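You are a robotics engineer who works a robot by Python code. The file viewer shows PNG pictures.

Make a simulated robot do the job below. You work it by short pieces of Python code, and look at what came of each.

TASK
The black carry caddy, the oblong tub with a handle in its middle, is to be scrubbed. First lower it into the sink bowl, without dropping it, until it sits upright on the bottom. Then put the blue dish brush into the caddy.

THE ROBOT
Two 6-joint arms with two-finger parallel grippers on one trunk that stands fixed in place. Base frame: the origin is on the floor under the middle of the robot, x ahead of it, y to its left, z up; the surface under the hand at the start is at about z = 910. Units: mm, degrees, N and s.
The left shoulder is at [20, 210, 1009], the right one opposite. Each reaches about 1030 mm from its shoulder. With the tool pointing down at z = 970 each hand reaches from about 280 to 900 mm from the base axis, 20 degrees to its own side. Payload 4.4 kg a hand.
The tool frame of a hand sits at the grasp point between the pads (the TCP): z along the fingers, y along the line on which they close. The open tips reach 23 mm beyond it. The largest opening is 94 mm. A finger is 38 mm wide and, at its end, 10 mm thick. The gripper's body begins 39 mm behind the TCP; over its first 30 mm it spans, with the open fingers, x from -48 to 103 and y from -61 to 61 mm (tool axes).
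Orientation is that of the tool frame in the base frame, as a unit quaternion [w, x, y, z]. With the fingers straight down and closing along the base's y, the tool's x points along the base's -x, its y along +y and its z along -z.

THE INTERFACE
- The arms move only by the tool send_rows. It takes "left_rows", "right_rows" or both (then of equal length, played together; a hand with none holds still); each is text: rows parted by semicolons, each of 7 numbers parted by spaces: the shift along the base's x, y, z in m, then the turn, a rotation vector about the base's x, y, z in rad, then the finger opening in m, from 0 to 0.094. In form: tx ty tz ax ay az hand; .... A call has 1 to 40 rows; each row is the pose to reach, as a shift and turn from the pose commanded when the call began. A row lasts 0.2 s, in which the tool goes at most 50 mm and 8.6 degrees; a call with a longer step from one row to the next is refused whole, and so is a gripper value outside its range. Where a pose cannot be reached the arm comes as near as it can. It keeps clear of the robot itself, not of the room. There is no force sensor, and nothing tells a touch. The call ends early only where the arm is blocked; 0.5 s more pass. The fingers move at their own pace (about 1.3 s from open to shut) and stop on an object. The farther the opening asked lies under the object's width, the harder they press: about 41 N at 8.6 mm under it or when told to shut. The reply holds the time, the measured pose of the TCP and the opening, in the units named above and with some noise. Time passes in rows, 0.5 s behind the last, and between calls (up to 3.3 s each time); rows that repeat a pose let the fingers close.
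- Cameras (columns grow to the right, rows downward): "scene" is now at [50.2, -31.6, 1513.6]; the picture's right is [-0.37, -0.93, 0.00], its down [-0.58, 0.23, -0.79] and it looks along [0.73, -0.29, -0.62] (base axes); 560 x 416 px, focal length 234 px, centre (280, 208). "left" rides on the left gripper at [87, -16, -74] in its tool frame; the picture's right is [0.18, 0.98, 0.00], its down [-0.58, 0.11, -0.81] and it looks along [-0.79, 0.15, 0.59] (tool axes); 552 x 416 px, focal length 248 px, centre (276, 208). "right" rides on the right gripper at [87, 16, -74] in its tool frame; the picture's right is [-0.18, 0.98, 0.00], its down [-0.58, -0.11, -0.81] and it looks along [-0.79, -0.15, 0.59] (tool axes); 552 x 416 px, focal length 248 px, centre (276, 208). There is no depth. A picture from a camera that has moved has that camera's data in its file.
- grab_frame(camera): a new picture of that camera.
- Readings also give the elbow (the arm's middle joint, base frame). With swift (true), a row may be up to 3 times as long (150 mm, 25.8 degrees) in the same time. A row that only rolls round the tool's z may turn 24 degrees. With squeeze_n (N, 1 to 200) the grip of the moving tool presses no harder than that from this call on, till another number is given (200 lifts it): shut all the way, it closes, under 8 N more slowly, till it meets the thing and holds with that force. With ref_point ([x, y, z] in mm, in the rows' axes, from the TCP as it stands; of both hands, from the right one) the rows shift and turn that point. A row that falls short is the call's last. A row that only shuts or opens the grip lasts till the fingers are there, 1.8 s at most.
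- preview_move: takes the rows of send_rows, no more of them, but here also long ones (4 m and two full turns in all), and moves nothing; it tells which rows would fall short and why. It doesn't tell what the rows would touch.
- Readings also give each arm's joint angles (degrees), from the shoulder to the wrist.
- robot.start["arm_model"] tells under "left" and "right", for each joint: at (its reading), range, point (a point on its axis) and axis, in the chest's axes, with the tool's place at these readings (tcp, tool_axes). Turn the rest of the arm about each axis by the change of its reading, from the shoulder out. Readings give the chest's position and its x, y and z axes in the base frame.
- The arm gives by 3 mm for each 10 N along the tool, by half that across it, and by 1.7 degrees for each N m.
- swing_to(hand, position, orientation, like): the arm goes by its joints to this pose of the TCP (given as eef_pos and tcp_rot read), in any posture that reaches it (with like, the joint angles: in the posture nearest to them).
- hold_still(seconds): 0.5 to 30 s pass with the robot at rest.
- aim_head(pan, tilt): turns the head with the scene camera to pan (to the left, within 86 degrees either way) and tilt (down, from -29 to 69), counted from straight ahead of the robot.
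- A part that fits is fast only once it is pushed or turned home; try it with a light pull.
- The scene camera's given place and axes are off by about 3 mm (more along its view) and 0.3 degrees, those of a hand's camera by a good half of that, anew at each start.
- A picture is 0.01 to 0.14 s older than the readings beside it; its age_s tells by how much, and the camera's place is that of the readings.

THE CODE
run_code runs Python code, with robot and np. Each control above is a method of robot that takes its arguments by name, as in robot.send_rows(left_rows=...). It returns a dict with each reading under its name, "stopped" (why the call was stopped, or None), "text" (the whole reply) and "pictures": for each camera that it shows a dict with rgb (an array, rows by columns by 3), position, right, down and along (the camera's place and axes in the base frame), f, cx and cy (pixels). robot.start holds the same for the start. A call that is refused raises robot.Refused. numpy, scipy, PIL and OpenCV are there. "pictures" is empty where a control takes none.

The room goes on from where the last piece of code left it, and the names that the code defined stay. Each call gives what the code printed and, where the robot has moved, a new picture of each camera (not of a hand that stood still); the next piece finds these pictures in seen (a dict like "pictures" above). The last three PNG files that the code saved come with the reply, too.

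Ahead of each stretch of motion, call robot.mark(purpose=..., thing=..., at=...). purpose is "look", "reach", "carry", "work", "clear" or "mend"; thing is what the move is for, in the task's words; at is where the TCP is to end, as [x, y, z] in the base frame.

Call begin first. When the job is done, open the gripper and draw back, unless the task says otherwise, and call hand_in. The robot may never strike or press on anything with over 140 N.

Request:
begin()

```text
The code runs in /workdir/runs/start0.
t: 0.0
left_eef_pos: [447.5, -33.9, 1332.1]
left_tcp_rot: [0.001, 0.196, 0.981, 0.0]
left_finger_gap: 94.1
left_joint angles: [-49.9, 21.4, 0.0, 82.5, -12.8, 91.7, 28.7]
left_elbow: [154.1, 205.1, 1457.5]
right_eef_pos: [410.6, -468.2, 1401.7]
right_tcp_rot: [0.0, 0.196, 0.981, 0.001]
right_finger_gap: 94.1
right_joint angles: [-2.7, 0.6, 0.0, 74.8, -20.6, 104.6, 20.0]
right_elbow: [64.5, -370.8, 1449.0]
chest position: [-0.8, -0.5, 1008.8]
chest axes: [[1.0, 0.0, 0.0], [0.0, 1.0, 0.0], [0.0, 0.0, 1.0]]
head pan, tilt: [-21.6, 38.2]
at 0 s; pictures: scene, right, left
```

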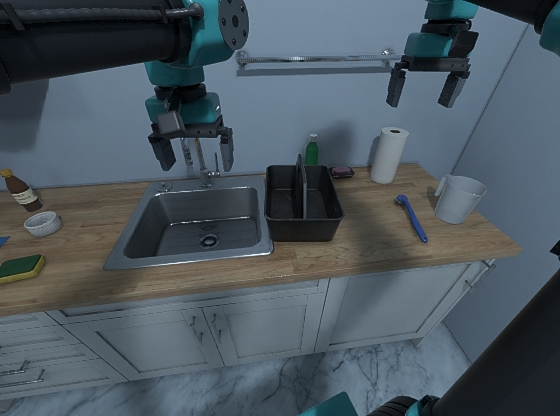

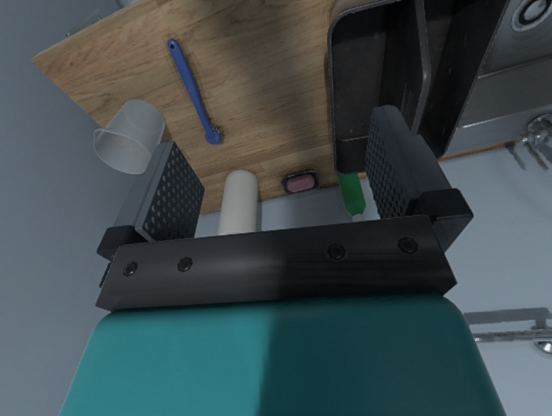

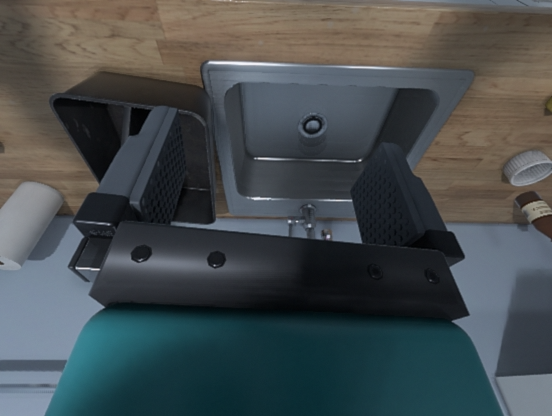

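```python
from PIL import Image
import os
print(os.getcwd())
S=robot.start
print(S.keys())
for k,p in S['pictures'].items():
    print(k,{a:b for a,b in p.items() if a!='rgb'})
print(S['arm_model'])
print(S['text'])
def big(p,name,box=None,s=3,gamma=1.0):
    a=p['rgb'].astype(float)/255
    a=(a**gamma*255).astype(np.uint8)
    im=Image.fromarray(a)
    if box: im=im.crop(box)
    im=im.resize((im.width*s,im.height*s),Image.BICUBIC)
    im.save(name)
P0=S['pictures']
big(P0['scene'],'s0.png',(90,120,370,290),5,0.6)
big(P0['left'],'l0.png',(30,40,490,260),3,0.6)
big(P0['right'],'r0.png',(140,0,552,230),3,0.6)
```

```text
/workdir/runs/start0
dict_keys(['stopped', 'text', 't', 'left_eef_pos', 'left_tcp_rot', 'left_finger_gap', 'left_joint angles', 'left_elbow', 'right_eef_pos', 'right_tcp_rot', 'right_finger_gap', 'right_joint angles', 'right_elbow', 'chest position', 'chest axes', 'head pan, tilt', 'pictures', 'arm_model'])
scene {'position': array([  50.2,  -31.6, 1513.6]), 'right': array([-0.3674, -0.9301,  0.    ]), 'down': array([-0.5756,  0.2274, -0.7855]), 'along': array([ 0.7305, -0.2886, -0.6189]), 'f': 234.4, 'cx': 280.0, 'cy': 208.0, 'age_s': 0.097}
right {'position': array([ 337.9, -420.1, 1476.4]), 'right': array([5.479e-01, 8.365e-01, 8.000e-04]), 'down': array([ 0.4962, -0.3259,  0.8047]), 'along': array([ 0.6734, -0.4405, -0.5937]), 'f': 247.7, 'cx': 276.0, 'cy': 208.0, 'age_s': 0.082}
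left {'position': array([ 359.7,  -15.9, 1406.5]), 'right': array([2.056e-01, 9.786e-01, 3.000e-04]), 'down': array([ 0.5789, -0.1218,  0.8063]), 'along': array([ 0.7891, -0.1656, -0.5916]), 'f': 247.7, 'cx': 276.0, 'cy': 208.0, 'age_s': 0.078}
{'left': {'at': [-49.92, 21.41, 0.0, 82.47, -12.75, 91.67, 28.71], 'range': [[-129.0, 129.0], [-84.0, 118.0], [0.0, 0.0], [2.0, 147.0], [-164.0, 164.0], [-115.0, 115.0], [-172.0, 172.0]], 'point': [[20.0, 148.4, -167.7], [20.0, 209.6, 0.0], [53.0, 217.6, 136.1], [154.5, 203.6, 449.7], [234.9, 117.7, 493.1], [447.4, -34.6, 500.5], [447.4, -34.6, 430.5]], 'axis': [[0.0, 0.3429, 0.9394], [0.7652, 0.6048, -0.2208], [0.0, 0.0, 0.0], [0.7652, 0.6048, -0.2208], [-0.625, 0.7801, -0.0294], [0.7804, 0.6253, -0.0001], [-0.0001, 0.0003, 1.0]], 'slides': [False, False, False, False, False, False, False], 'tcp': [447.4, -34.6, 323.5], 'tool_axes': [[-0.9233, 0.3841, -0.0002], [0.3841, 0.9233, -0.0002], [0.0001, -0.0003, -1.0]]}, 'right': {'at': [-2.68, 0.64, 0.0, 74.81, -20.64, 104.55, 20.01], 'range': [[-129.0, 129.0], [-84.0, 118.0], [0.0, 0.0], [2.0, 147.0], [-164.0, 164.0], [-115.0, 115.0], [-172.0, 172.0]], 'point': [[20.0, -148.4, -167.7], [20.0, -209.6, 0.0], [21.6, -257.6, 131.8], [66.2, -367.8, 439.5], [170.5, -387.0, 506.5], [410.9, -468.6, 569.7], [410.9, -468.5, 499.7]], 'axis': [[0.0, 0.3429, -0.9394], [-0.0467, 0.9383, 0.3425], [0.0, 0.0, 0.0], [-0.0467, 0.9383, 0.3425], [0.9669, -0.0436, 0.2515], [0.0447, 0.999, 0.0014], [0.0003, 0.0014, -1.0]], 'slides': [False, False, False, False, False, False, False], 'tcp': [410.9, -468.3, 392.7], 'tool_axes': [[-0.9234, 0.3839, 0.0003], [0.3839, 0.9234, 0.0014], [0.0003, 0.0014, -1.0]]}}
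t: 0.0
left_eef_pos: [447.5, -33.9, 1332.1]
left_tcp_rot: [0.001, 0.196, 0.981, 0.0]
left_finger_gap: 94.1
left_joint angles: [-49.9, 21.4, 0.0, 82.5, -12.8, 91.7, 28.7]
left_elbow: [154.1, 205.1, 1457.5]
right_eef_pos: [410.6, -468.2, 1401.7]
right_tcp_rot: [0.0, 0.196, 0.981, 0.001]
right_finger_gap: 94.1
right_joint angles: [-2.7, 0.6, 0.0, 74.8, -20.6, 104.6, 20.0]
right_elbow: [64.5, -370.8, 1449.0]
chest position: [-0.8, -0.5, 1008.8]
chest axes: [[1.0, 0.0, 0.0], [0.0, 1.0, 0.0], [0.0, 0.0, 1.0]]
head pan, tilt: [-21.6, 38.2]
at 0 s; pictures: s0.png, l0.png, r0.png
```

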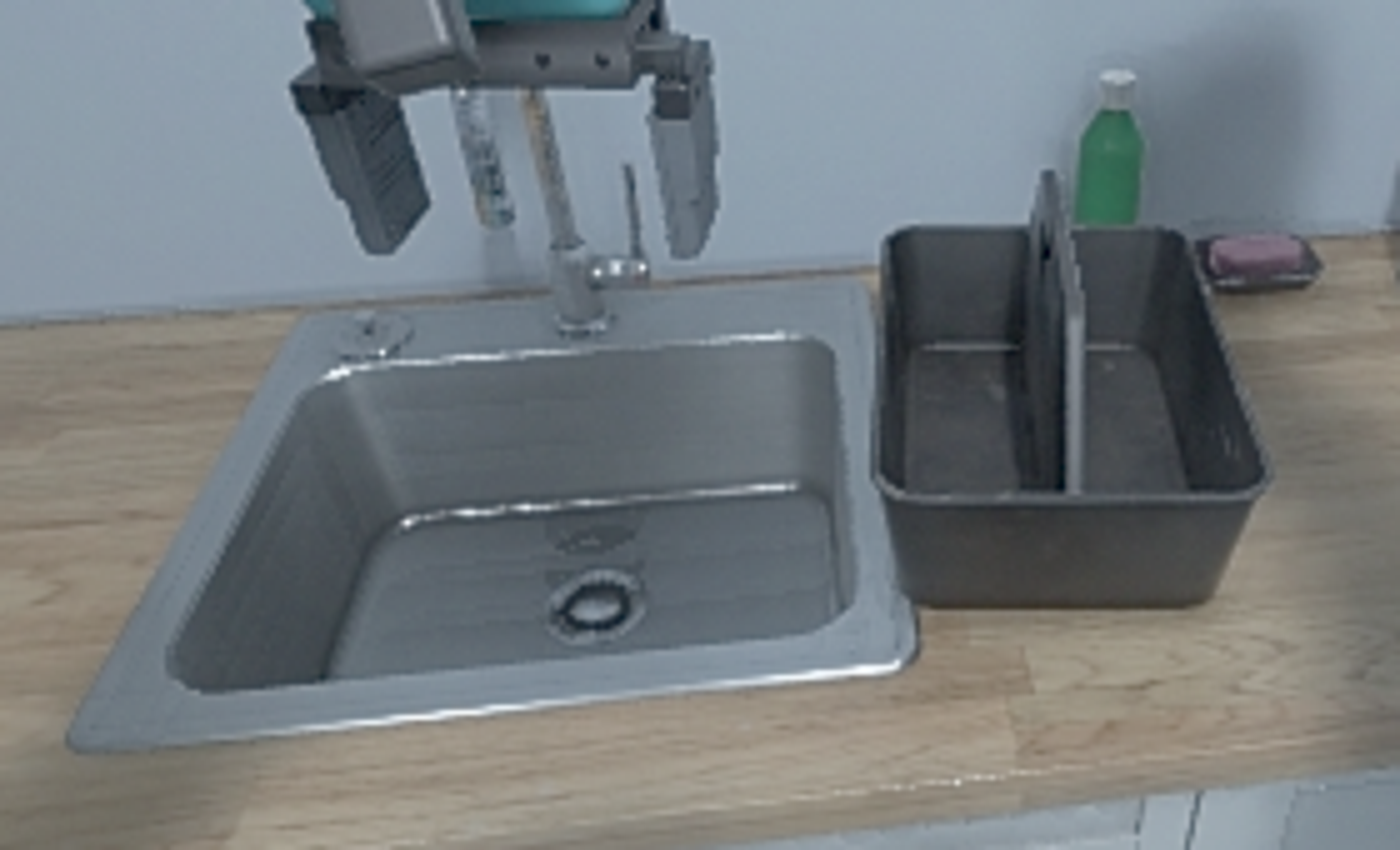

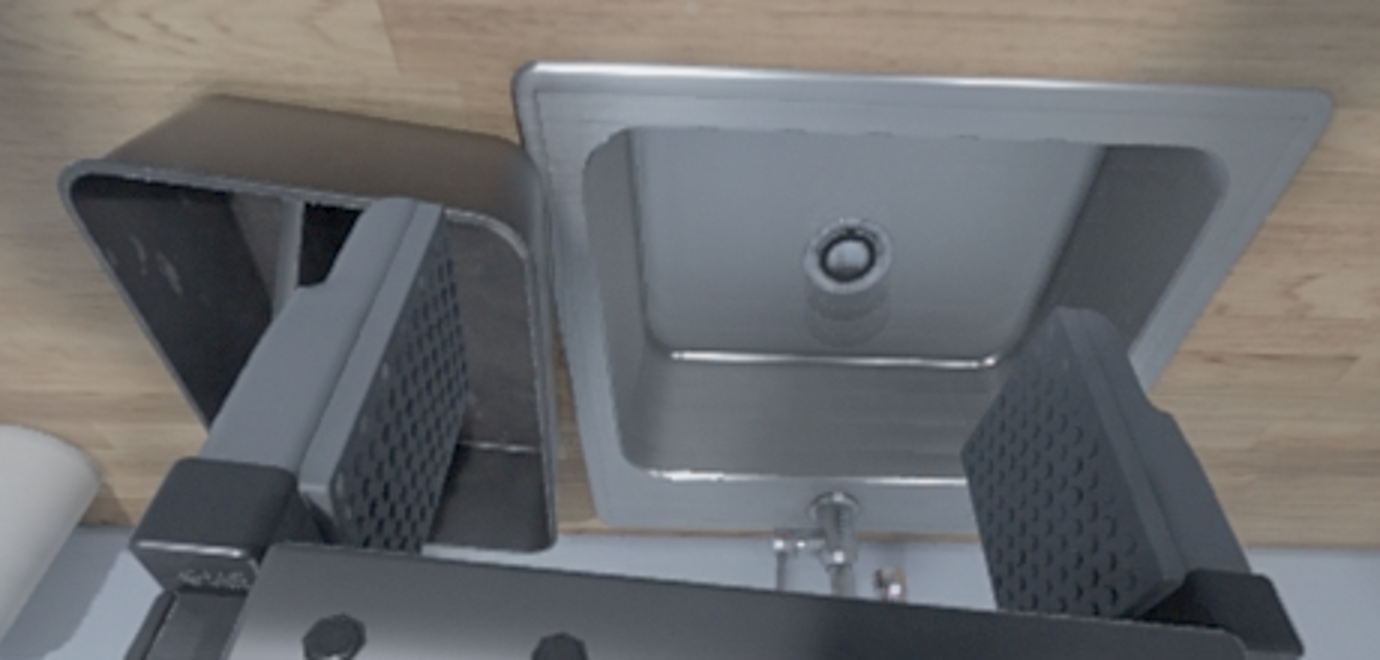

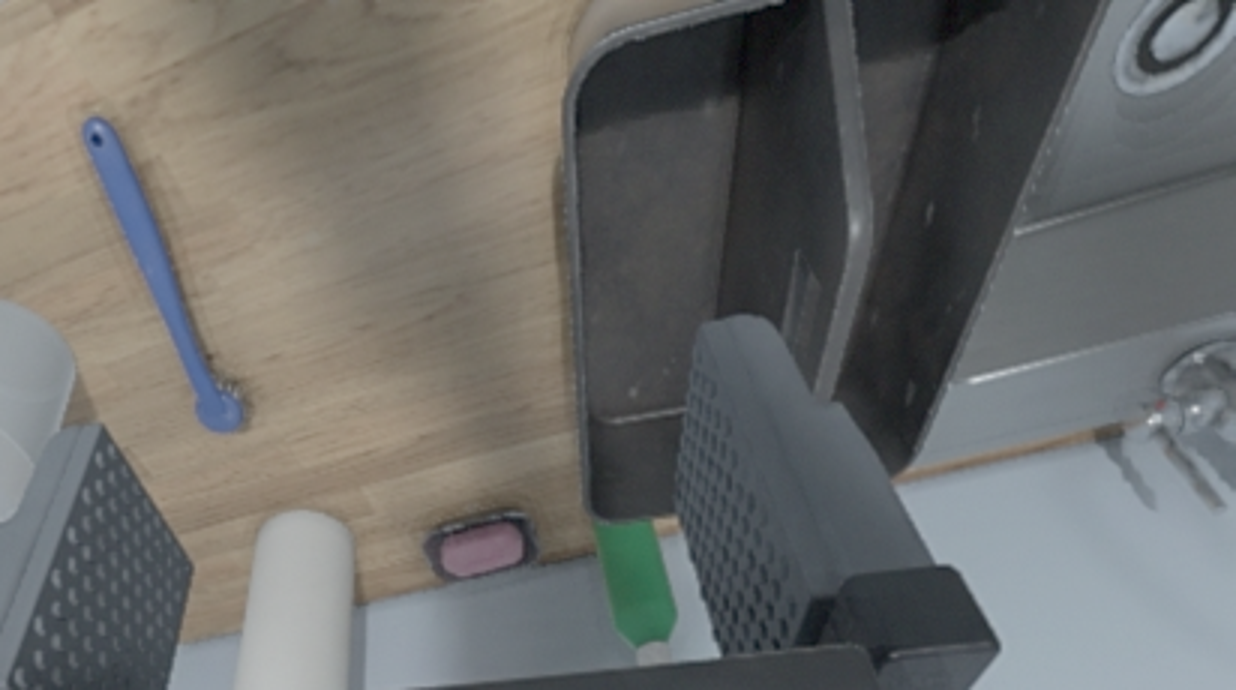

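```python
np.set_printoptions(precision=1,suppress=True)
def ray(p,u,v):
    d=np.array(p['along'])+np.array(p['right'])*(u-p['cx'])/p['f']+np.array(p['down'])*(v-p['cy'])/p['f']
    return np.array(p['position'],float),d/np.linalg.norm(d)
def onz(p,u,v,z):
    o,d=ray(p,u,v); return o+d*(z-o[2])/d[2]
def tri(*obs):
    A=np.zeros((3,3));b=np.zeros(3);R=[]
    for p,u,v in obs:
        o,d=ray(p,u,v);M=np.eye(3)-np.outer(d,d);A+=M;b+=M@o;R.append((o,M))
    x=np.linalg.solve(A,b)
    return x,[round(float(np.linalg.norm(M@(x-o))),1) for o,M in R]
def proj(p,X):
    d=np.array(X,float)-np.array(p['position']);z=d@np.array(p['along'])
    return np.array([p['cx']+p['f']*(d@np.array(p['right']))/z,p['cy']+p['f']*(d@np.array(p['down']))/z])
s=lambda x,y:(P0['scene'],90+x/5,120+y/5)
l=lambda x,y:(P0['left'],30+x/3,40+y/3)
r=lambda x,y:(P0['right'],140+x/3,y/3)
print('drain',tri(s(597,605),l(847,257),r(1187,28)))
print('sink outer front right',tri(s(915,668),l(520,65)))
print('sink outer front left',tri(s(68,750),l(1335,92)))
print('sink outer back right',tri(s(866,280),l(603,527)))
print('tap base',tri(s(583,325),l(835,505),r(1215,375)))
for n,q in dict(FL=(170,692),FR=(855,625),BR=(835,337),BL=(310,377)).items(): print(n,onz(*s(*q),912))
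for n,q in dict(FL=(1235,150),FR=(585,125),BR=(630,475),B=(950,482)).items(): print(n,onz(*l(*q),912))
print('bottom back right',tri(s(797,487),l(672,355),r(1015,232)))
print('bottom back left',tri(s(405,522),l(995,362)))
print('caddy rim front right',tri(s(1265,490),l(65,170),r(585,60)))
print('caddy rim front left',tri(s(880,492),l(520,232)))
print('caddy rim back left',tri(s(887,232),l(552,545),r(905,475)))
print('caddy rim back right',tri(s(1183,231),r(595,518)))
print('handle top front',tri(s(1075,290),r(860,225)))
for z in (1000,1010,1020,1030):
    print(z,[onz(*s(*q),z) for q in [(875,500),(1275,500),(1185,226),(884,226)]])
print('brush end',tri((P0['scene'],424.5,240),r(97,135)))
print('brush head',tri((P0['scene'],402,198),r(220,410)))
big(P0['scene'],'s1.png',(250,120,500,260),5,0.6)
```

```text
drain (array([842.6,  -5.4, 746.6]), [5.0, 3.9, 3.9])
sink outer front right (array([ 540.6, -196.9,  910.2]), [3.9, 3.9])
sink outer front left (array([647.6, 297.4, 935.2]), [0.8, 0.8])
sink outer back right (array([1074.8, -340.1,  883.1]), [3.3, 3.3])
tap base (array([1042.9,  -50.1,  918.1]), [3.2, 5.1, 5.2])
FL [700.3 258.1 912. ]
FR [ 592.3 -175.2  912. ]
BR [ 944.2 -269.4  912. ]
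BL [1053.8  184.4  912. ]
FL [689.6 261.3 912. ]
FR [ 582.3 -166.3  912. ]
BR [ 944.3 -256.4  912. ]
B [1027.2   78.3  912. ]
bottom back right (array([ 830.4, -182.8,  865.3]), [20.1, 3.0, 19.2])
bottom back left (array([984.5, 144.7, 783.7]), [3.1, 3.1])
caddy rim front right (array([ 497.3, -418.2, 1028.4]), [5.4, 5.0, 0.5])
caddy rim front left (array([ 576.7, -190. , 1037.4]), [3.9, 3.9])
caddy rim back left (array([ 898.8, -309.3, 1028.7]), [6.6, 5.1, 2.2])
caddy rim back right (array([ 786.6, -530.6, 1048.6]), [1.1, 1.1])
handle top front (array([ 592.2, -334.3, 1137.3]), [8.8, 8.8])
1000 [array([ 614.8, -201. , 1000. ]), array([ 517.1, -448.4, 1000. ]), array([ 873.2, -589.6, 1000. ]), array([ 975.2, -331.6, 1000. ])]
1010 [array([ 603.8, -197.7, 1010. ]), array([ 508. , -440.3, 1010. ]), array([ 857.2, -578.8, 1010. ]), array([ 957.1, -325.8, 1010. ])]
1020 [array([ 592.8, -194.4, 1020. ]), array([ 498.9, -432.2, 1020. ]), array([ 841.2, -567.9, 1020. ]), array([ 939.1, -319.9, 1020. ])]
1030 [array([ 581.8, -191.1, 1030. ]), array([ 489.8, -424. , 1030. ]), array([ 825.2, -557. , 1030. ]), array([ 921.1, -314.1, 1030. ])]
brush end (array([ 394.8, -702.7,  926.5]), [0.9, 0.9])
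brush head (array([ 581.4, -767.9,  962.5]), [0.5, 0.5])
at 0 s; pictures: s1.png
```

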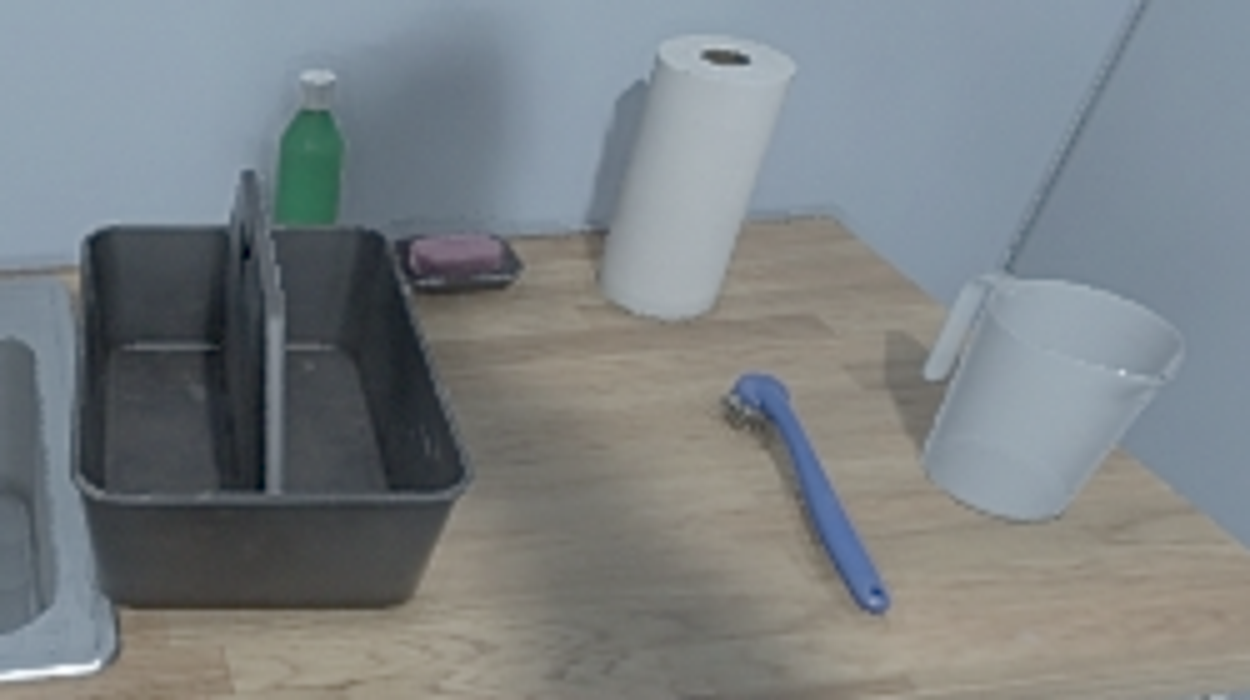

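```python
import cv2
print('spout end',tri(s(497,222),l(888,580)))
print('lever top',tri(s(628,165),r(1220,505)))
print('lever hub',tri(s(630,270),l(785,543),r(1150,420)))
def rect(p,z,xr,yr,sc=2,gamma=0.6,grid=50):
    xs=np.arange(xr[1],xr[0],-1/sc);ys=np.arange(yr[1],yr[0],-1/sc)
    X,Y=np.meshgrid(xs,ys,indexing='ij')
    D=np.stack([X,Y,np.full_like(X,z)],-1)-np.array(p['position'])
    zz=D@np.array(p['along'])
    U=p['cx']+p['f']*(D@np.array(p['right']))/zz;V=p['cy']+p['f']*(D@np.array(p['down']))/zz
    a=((p['rgb']/255.)**gamma*255).astype(np.uint8)
    im=cv2.remap(a,(U-0.5).astype(np.float32),(V-0.5).astype(np.float32),cv2.INTER_CUBIC)
    for x in range(int(np.ceil(xr[0]/grid))*grid,xr[1],grid):
        i=int((xr[1]-x)*sc);im[i,::4]=(255,255,0);cv2.putText(im,str(x),(2,i-2),0,0.4,(255,0,0),1)
    for y in range(int(np.ceil(yr[0]/grid))*grid,yr[1],grid):
        j=int((yr[1]-y)*sc)
        if j<im.shape[1]:
            im[::4,j]=(255,255,0);cv2.putText(im,str(y),(j+2,12),0,0.4,(255,0,0),1)
    return im
Image.fromarray(rect(P0['scene'],914,(480,1200),(-400,380),1.5)).save('a.png')
Image.fromarray(rect(P0['left'],914,(480,1200),(-400,380),1.5)).save('b.png')
Image.fromarray(np.hstack([rect(P0[k],1032,(430,980),(-620,-130),1.2) for k in ('scene','left','right')])).save('c.png')
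```

```text
spout end (array([ 836.5,   -7.1, 1133.9]), [1.6, 1.6])
lever top (array([1017.8, -119.9, 1072. ]), [6.2, 6.2])
lever hub (array([1038.5, -106.5,  959.2]), [7.6, 1.0, 7.4])
at 0 s; pictures: a.png, b.png, c.png
```

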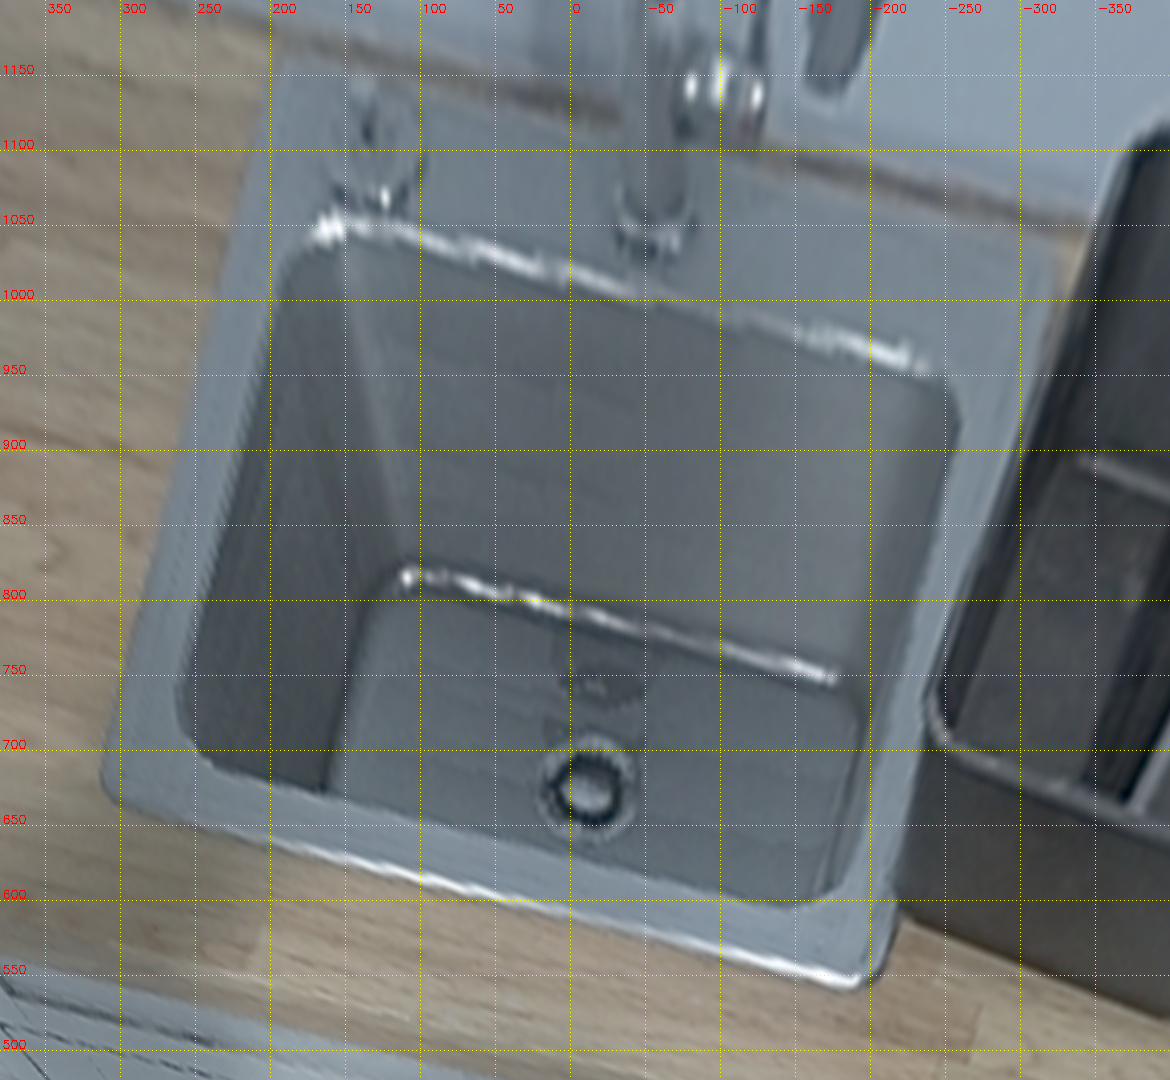

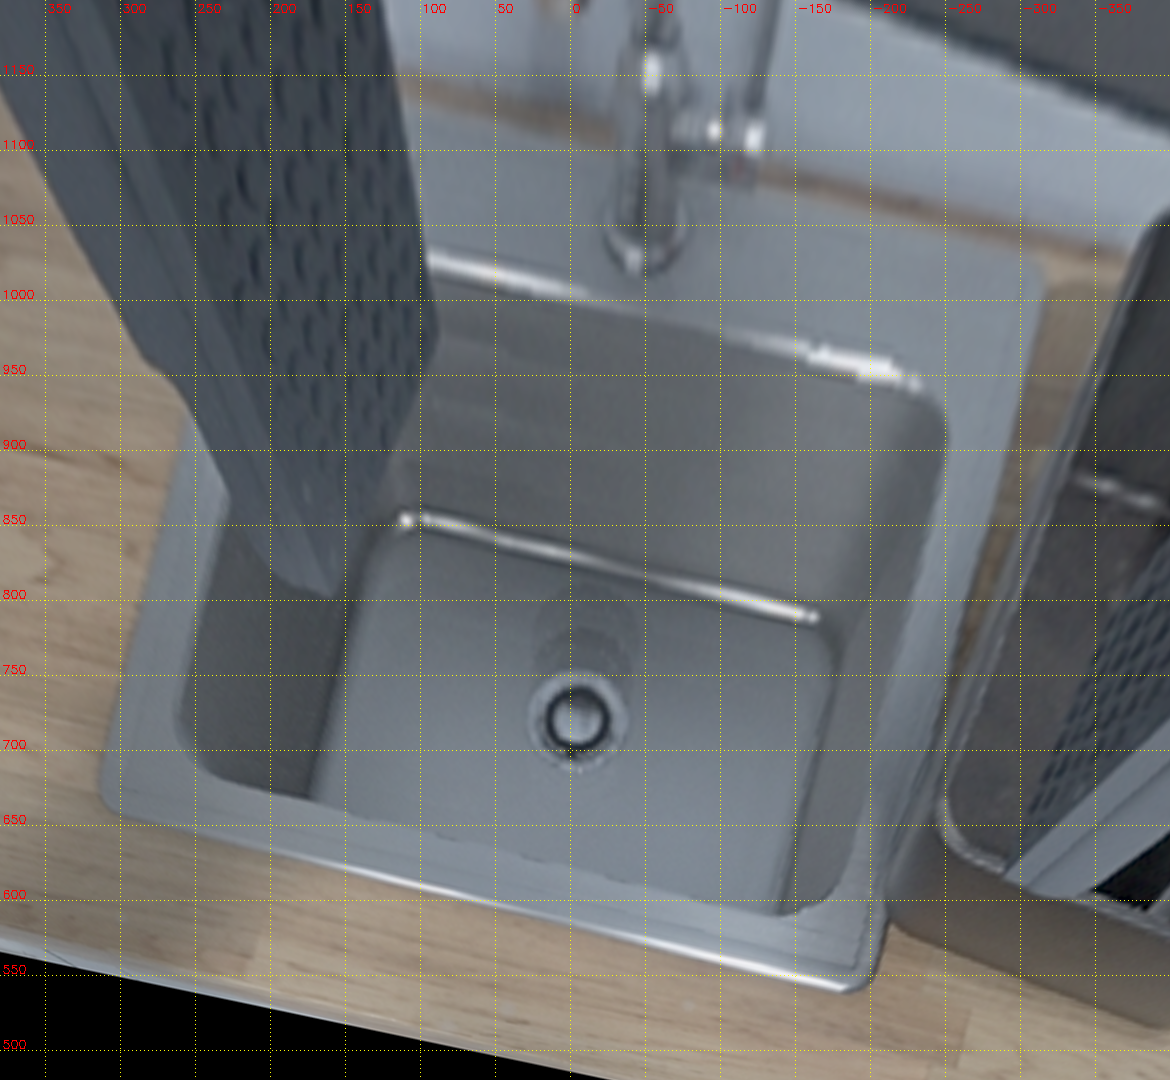

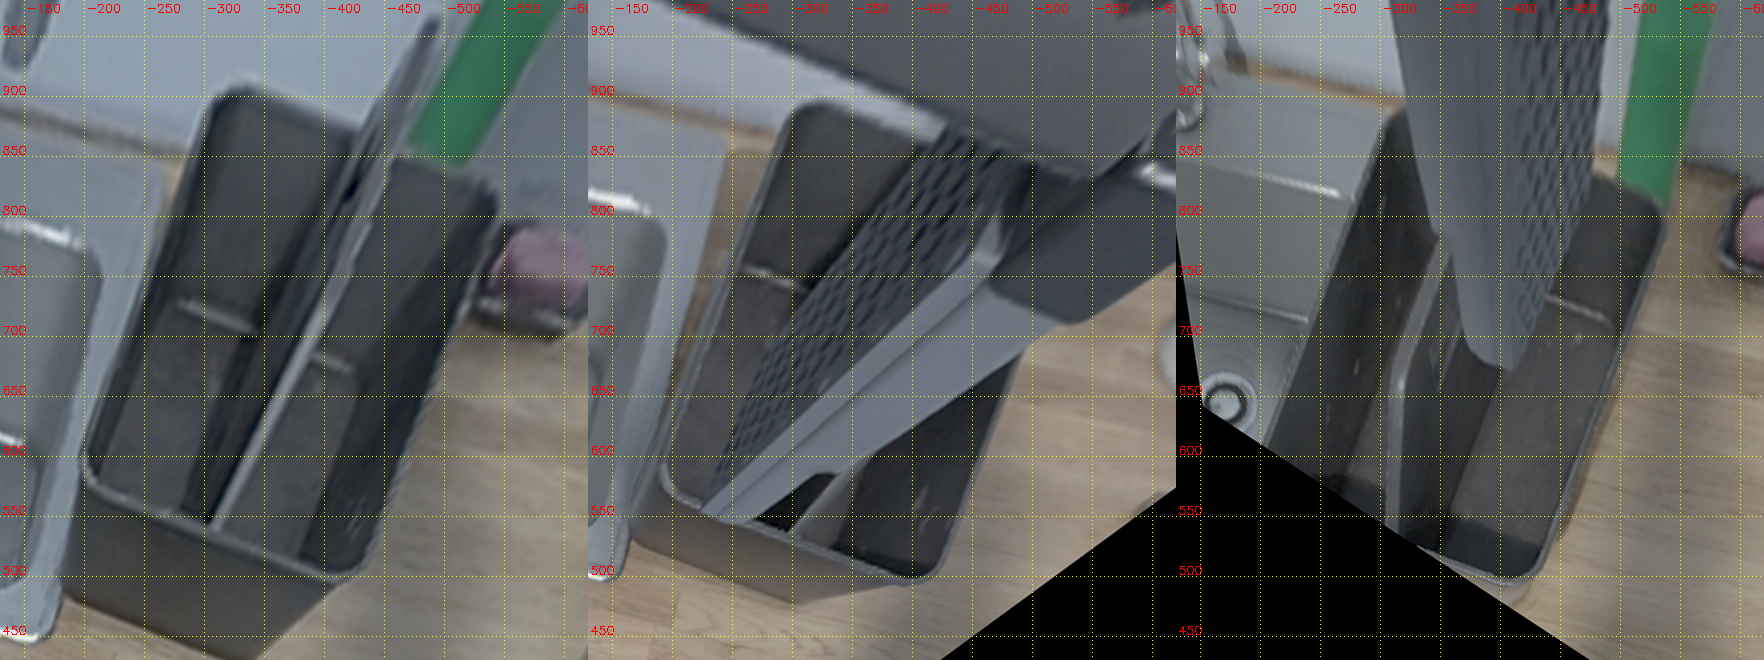

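```python
def rectp(p,O,e1,e2,r1,r2,sc=2,gamma=0.5,grid=25):
    # picture columns along e1, rows up along e2
    a1=np.arange(r1[0],r1[1],1/sc);a2=np.arange(r2[1],r2[0],-1/sc)
    A2,A1=np.meshgrid(a2,a1,indexing='ij')
    D=np.array(O)+A1[...,None]*np.array(e1)+A2[...,None]*np.array(e2)-np.array(p['position'])
    zz=D@np.array(p['along'])
    U=p['cx']+p['f']*(D@np.array(p['right']))/zz;V=p['cy']+p['f']*(D@np.array(p['down']))/zz
    a=((p['rgb']/255.)**gamma*255).astype(np.uint8)
    im=cv2.remap(a,(U-0.5).astype(np.float32),(V-0.5).astype(np.float32),cv2.INTER_CUBIC)
    for x in range(int(np.ceil(r2[0]/grid))*grid,r2[1],grid):
        i=int((r2[1]-x)*sc)
        if i<im.shape[0]: im[i,::6]=(255,255,0);cv2.putText(im,str(x),(2,i-2),0,0.4,(255,0,0),1)
    for y in range(int(np.ceil(r1[0]/grid))*grid,r1[1],grid):
        j=int((y-r1[0])*sc)
        if j<im.shape[1]:
            im[::6,j]=(255,255,0);cv2.putText(im,str(y),(j+2,12),0,0.4,(255,0,0),1)
    return im
def dirv(a): a=np.radians(a);return np.array([np.cos(a),np.sin(a),0])
EZ=np.array([0,0,1.])
cc=np.array([695,-361,0.]);cy=-20.5
Image.fromarray(np.vstack([rectp(P0[k],cc,dirv(cy),EZ,(-220,220),(900,1180),2) for k in ('right','left')])).save('a.png')
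big(P0['scene'],'b.png',(130,0,270,190),6,0.6)
big(P0['scene'],'c.png',(370,0,500,120),7,0.6)
```

```text
at 0 s; pictures: a.png, b.png, c.png
```

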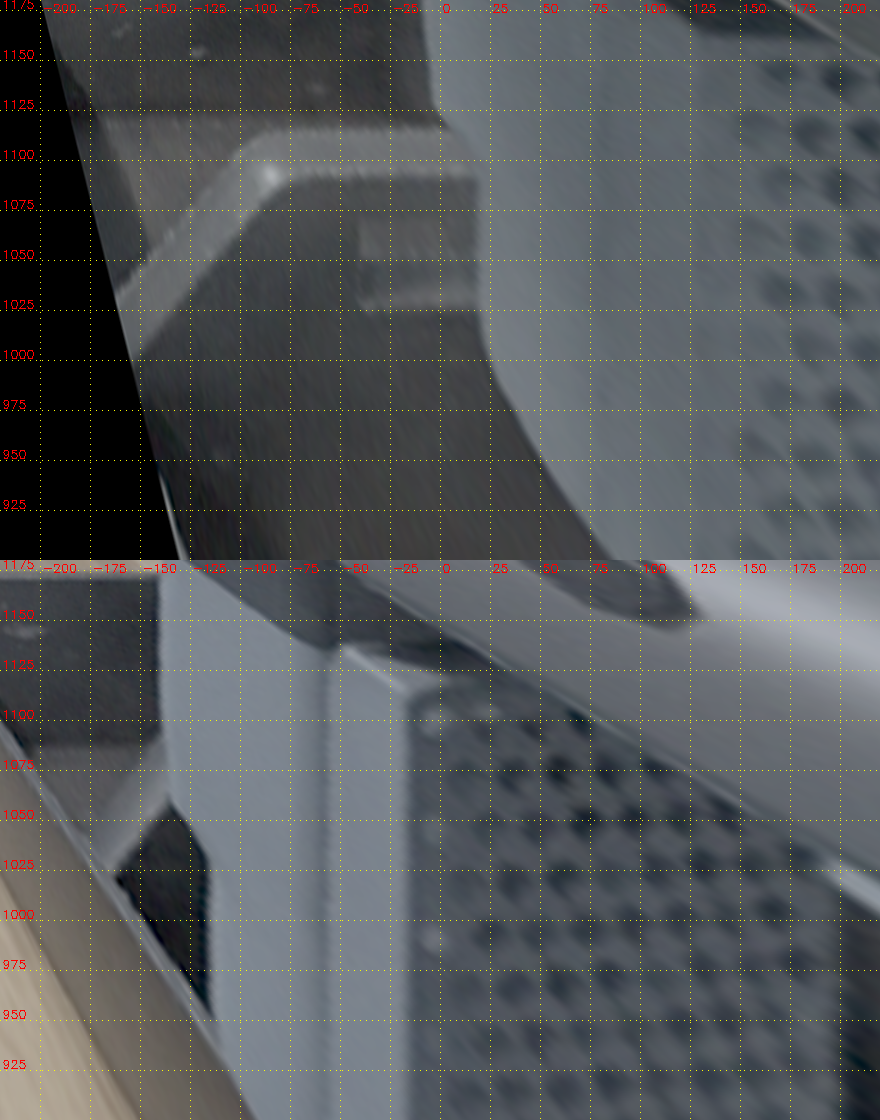

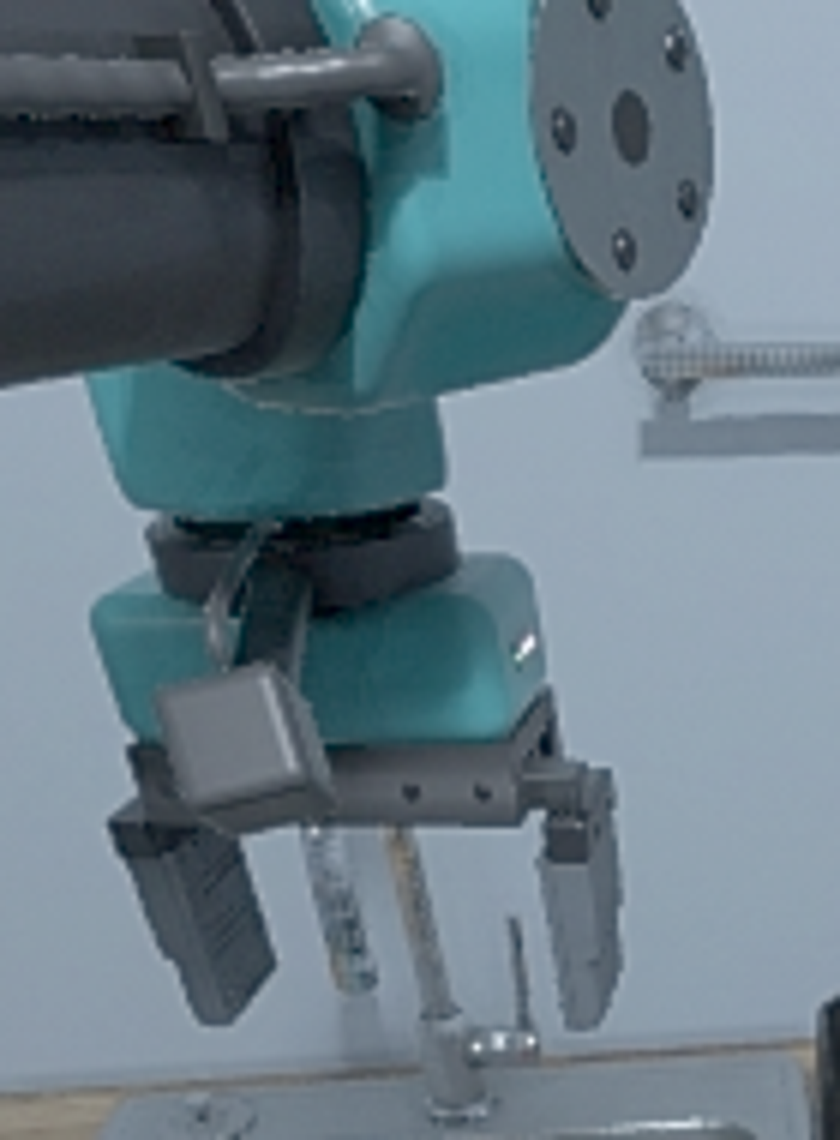

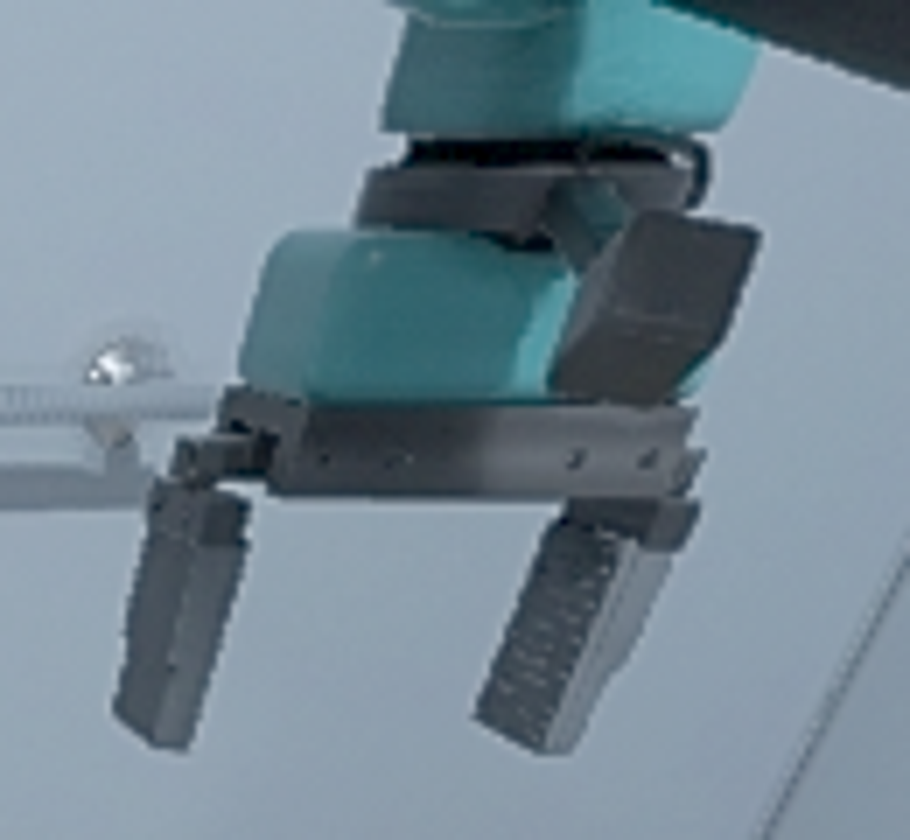

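```python
from scipy.spatial.transform import Rotation as Rot
def rrect(c,yaw,a,b,rad,z,n=8):
    e1=dirv(yaw);e2=dirv(yaw+90);pts=[]
    for k,(sa,sb) in enumerate([(1,1),(-1,1),(-1,-1),(1,-1)]):
        for t in np.linspace(k*90,k*90+90,n):
            t=np.radians(t)
            pts.append(np.array([c[0],c[1],z])+e1*(sa*(a-rad)+rad*np.cos(t))+e2*(sb*(b-rad)+rad*np.sin(t)))
    pts.append(pts[0]);return np.array(pts)
def over(p,lines,name,box,sc,gamma=0.5):
    a=((p['rgb']/255.)**gamma*255).astype(np.uint8)
    im=np.array(Image.fromarray(a).crop(box).resize(((box[2]-box[0])*sc,(box[3]-box[1])*sc),Image.BICUBIC))
    cols=[(255,0,0),(0,255,0),(255,255,0),(0,255,255),(255,0,255),(255,128,0)]
    for i,L in enumerate(lines):
        L=np.array(L,float)
        for A,B in zip(L[:-1],L[1:]):
            if min((A-p['position'])@p['along'],(B-p['position'])@p['along'])<10: continue
            qa=(proj(p,A)-box[:2])*sc;qb=(proj(p,B)-box[:2])*sc
            cv2.line(im,tuple(int(x) for x in qa),tuple(int(x) for x in qb),cols[i%6],1,cv2.LINE_AA)
    if name: Image.fromarray(im).save(name)
    return im
CAD=dict(a=177,b=126,r=30,h=126,ht=196,fl=88,t=6,ab=155,bb=105)
def caddy(c,yaw,z0,M=None):
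    M=M or CAD
    e1=dirv(yaw);e2=dirv(yaw+90);O=np.array([c[0],c[1],z0])
    L=[rrect(c,yaw,M['a'],M['b'],M['r'],z0+M['h']),rrect(c,yaw,M['ab'],M['bb'],20,z0)]
    for sg in (1,-1):
        L.append([O+e2*sg*M['t']+e1*x+EZ*z for x,z in [(-M['a']+8,M['h']-8),(-M['fl'],M['ht']),(M['fl'],M['ht']),(M['a']-8,M['h']-8)]])
    return L
L=caddy((696,-362),-20.5,910)
over(P0['scene'],L,'a.png',(250,140,360,250),9)
over(P0['left'],L,'b.png',(40,60,230,235),6)
over(P0['right'],L,'c.png',(310,0,520,190),6)
```

```text
at 0 s; pictures: a.png, b.png, c.png
```

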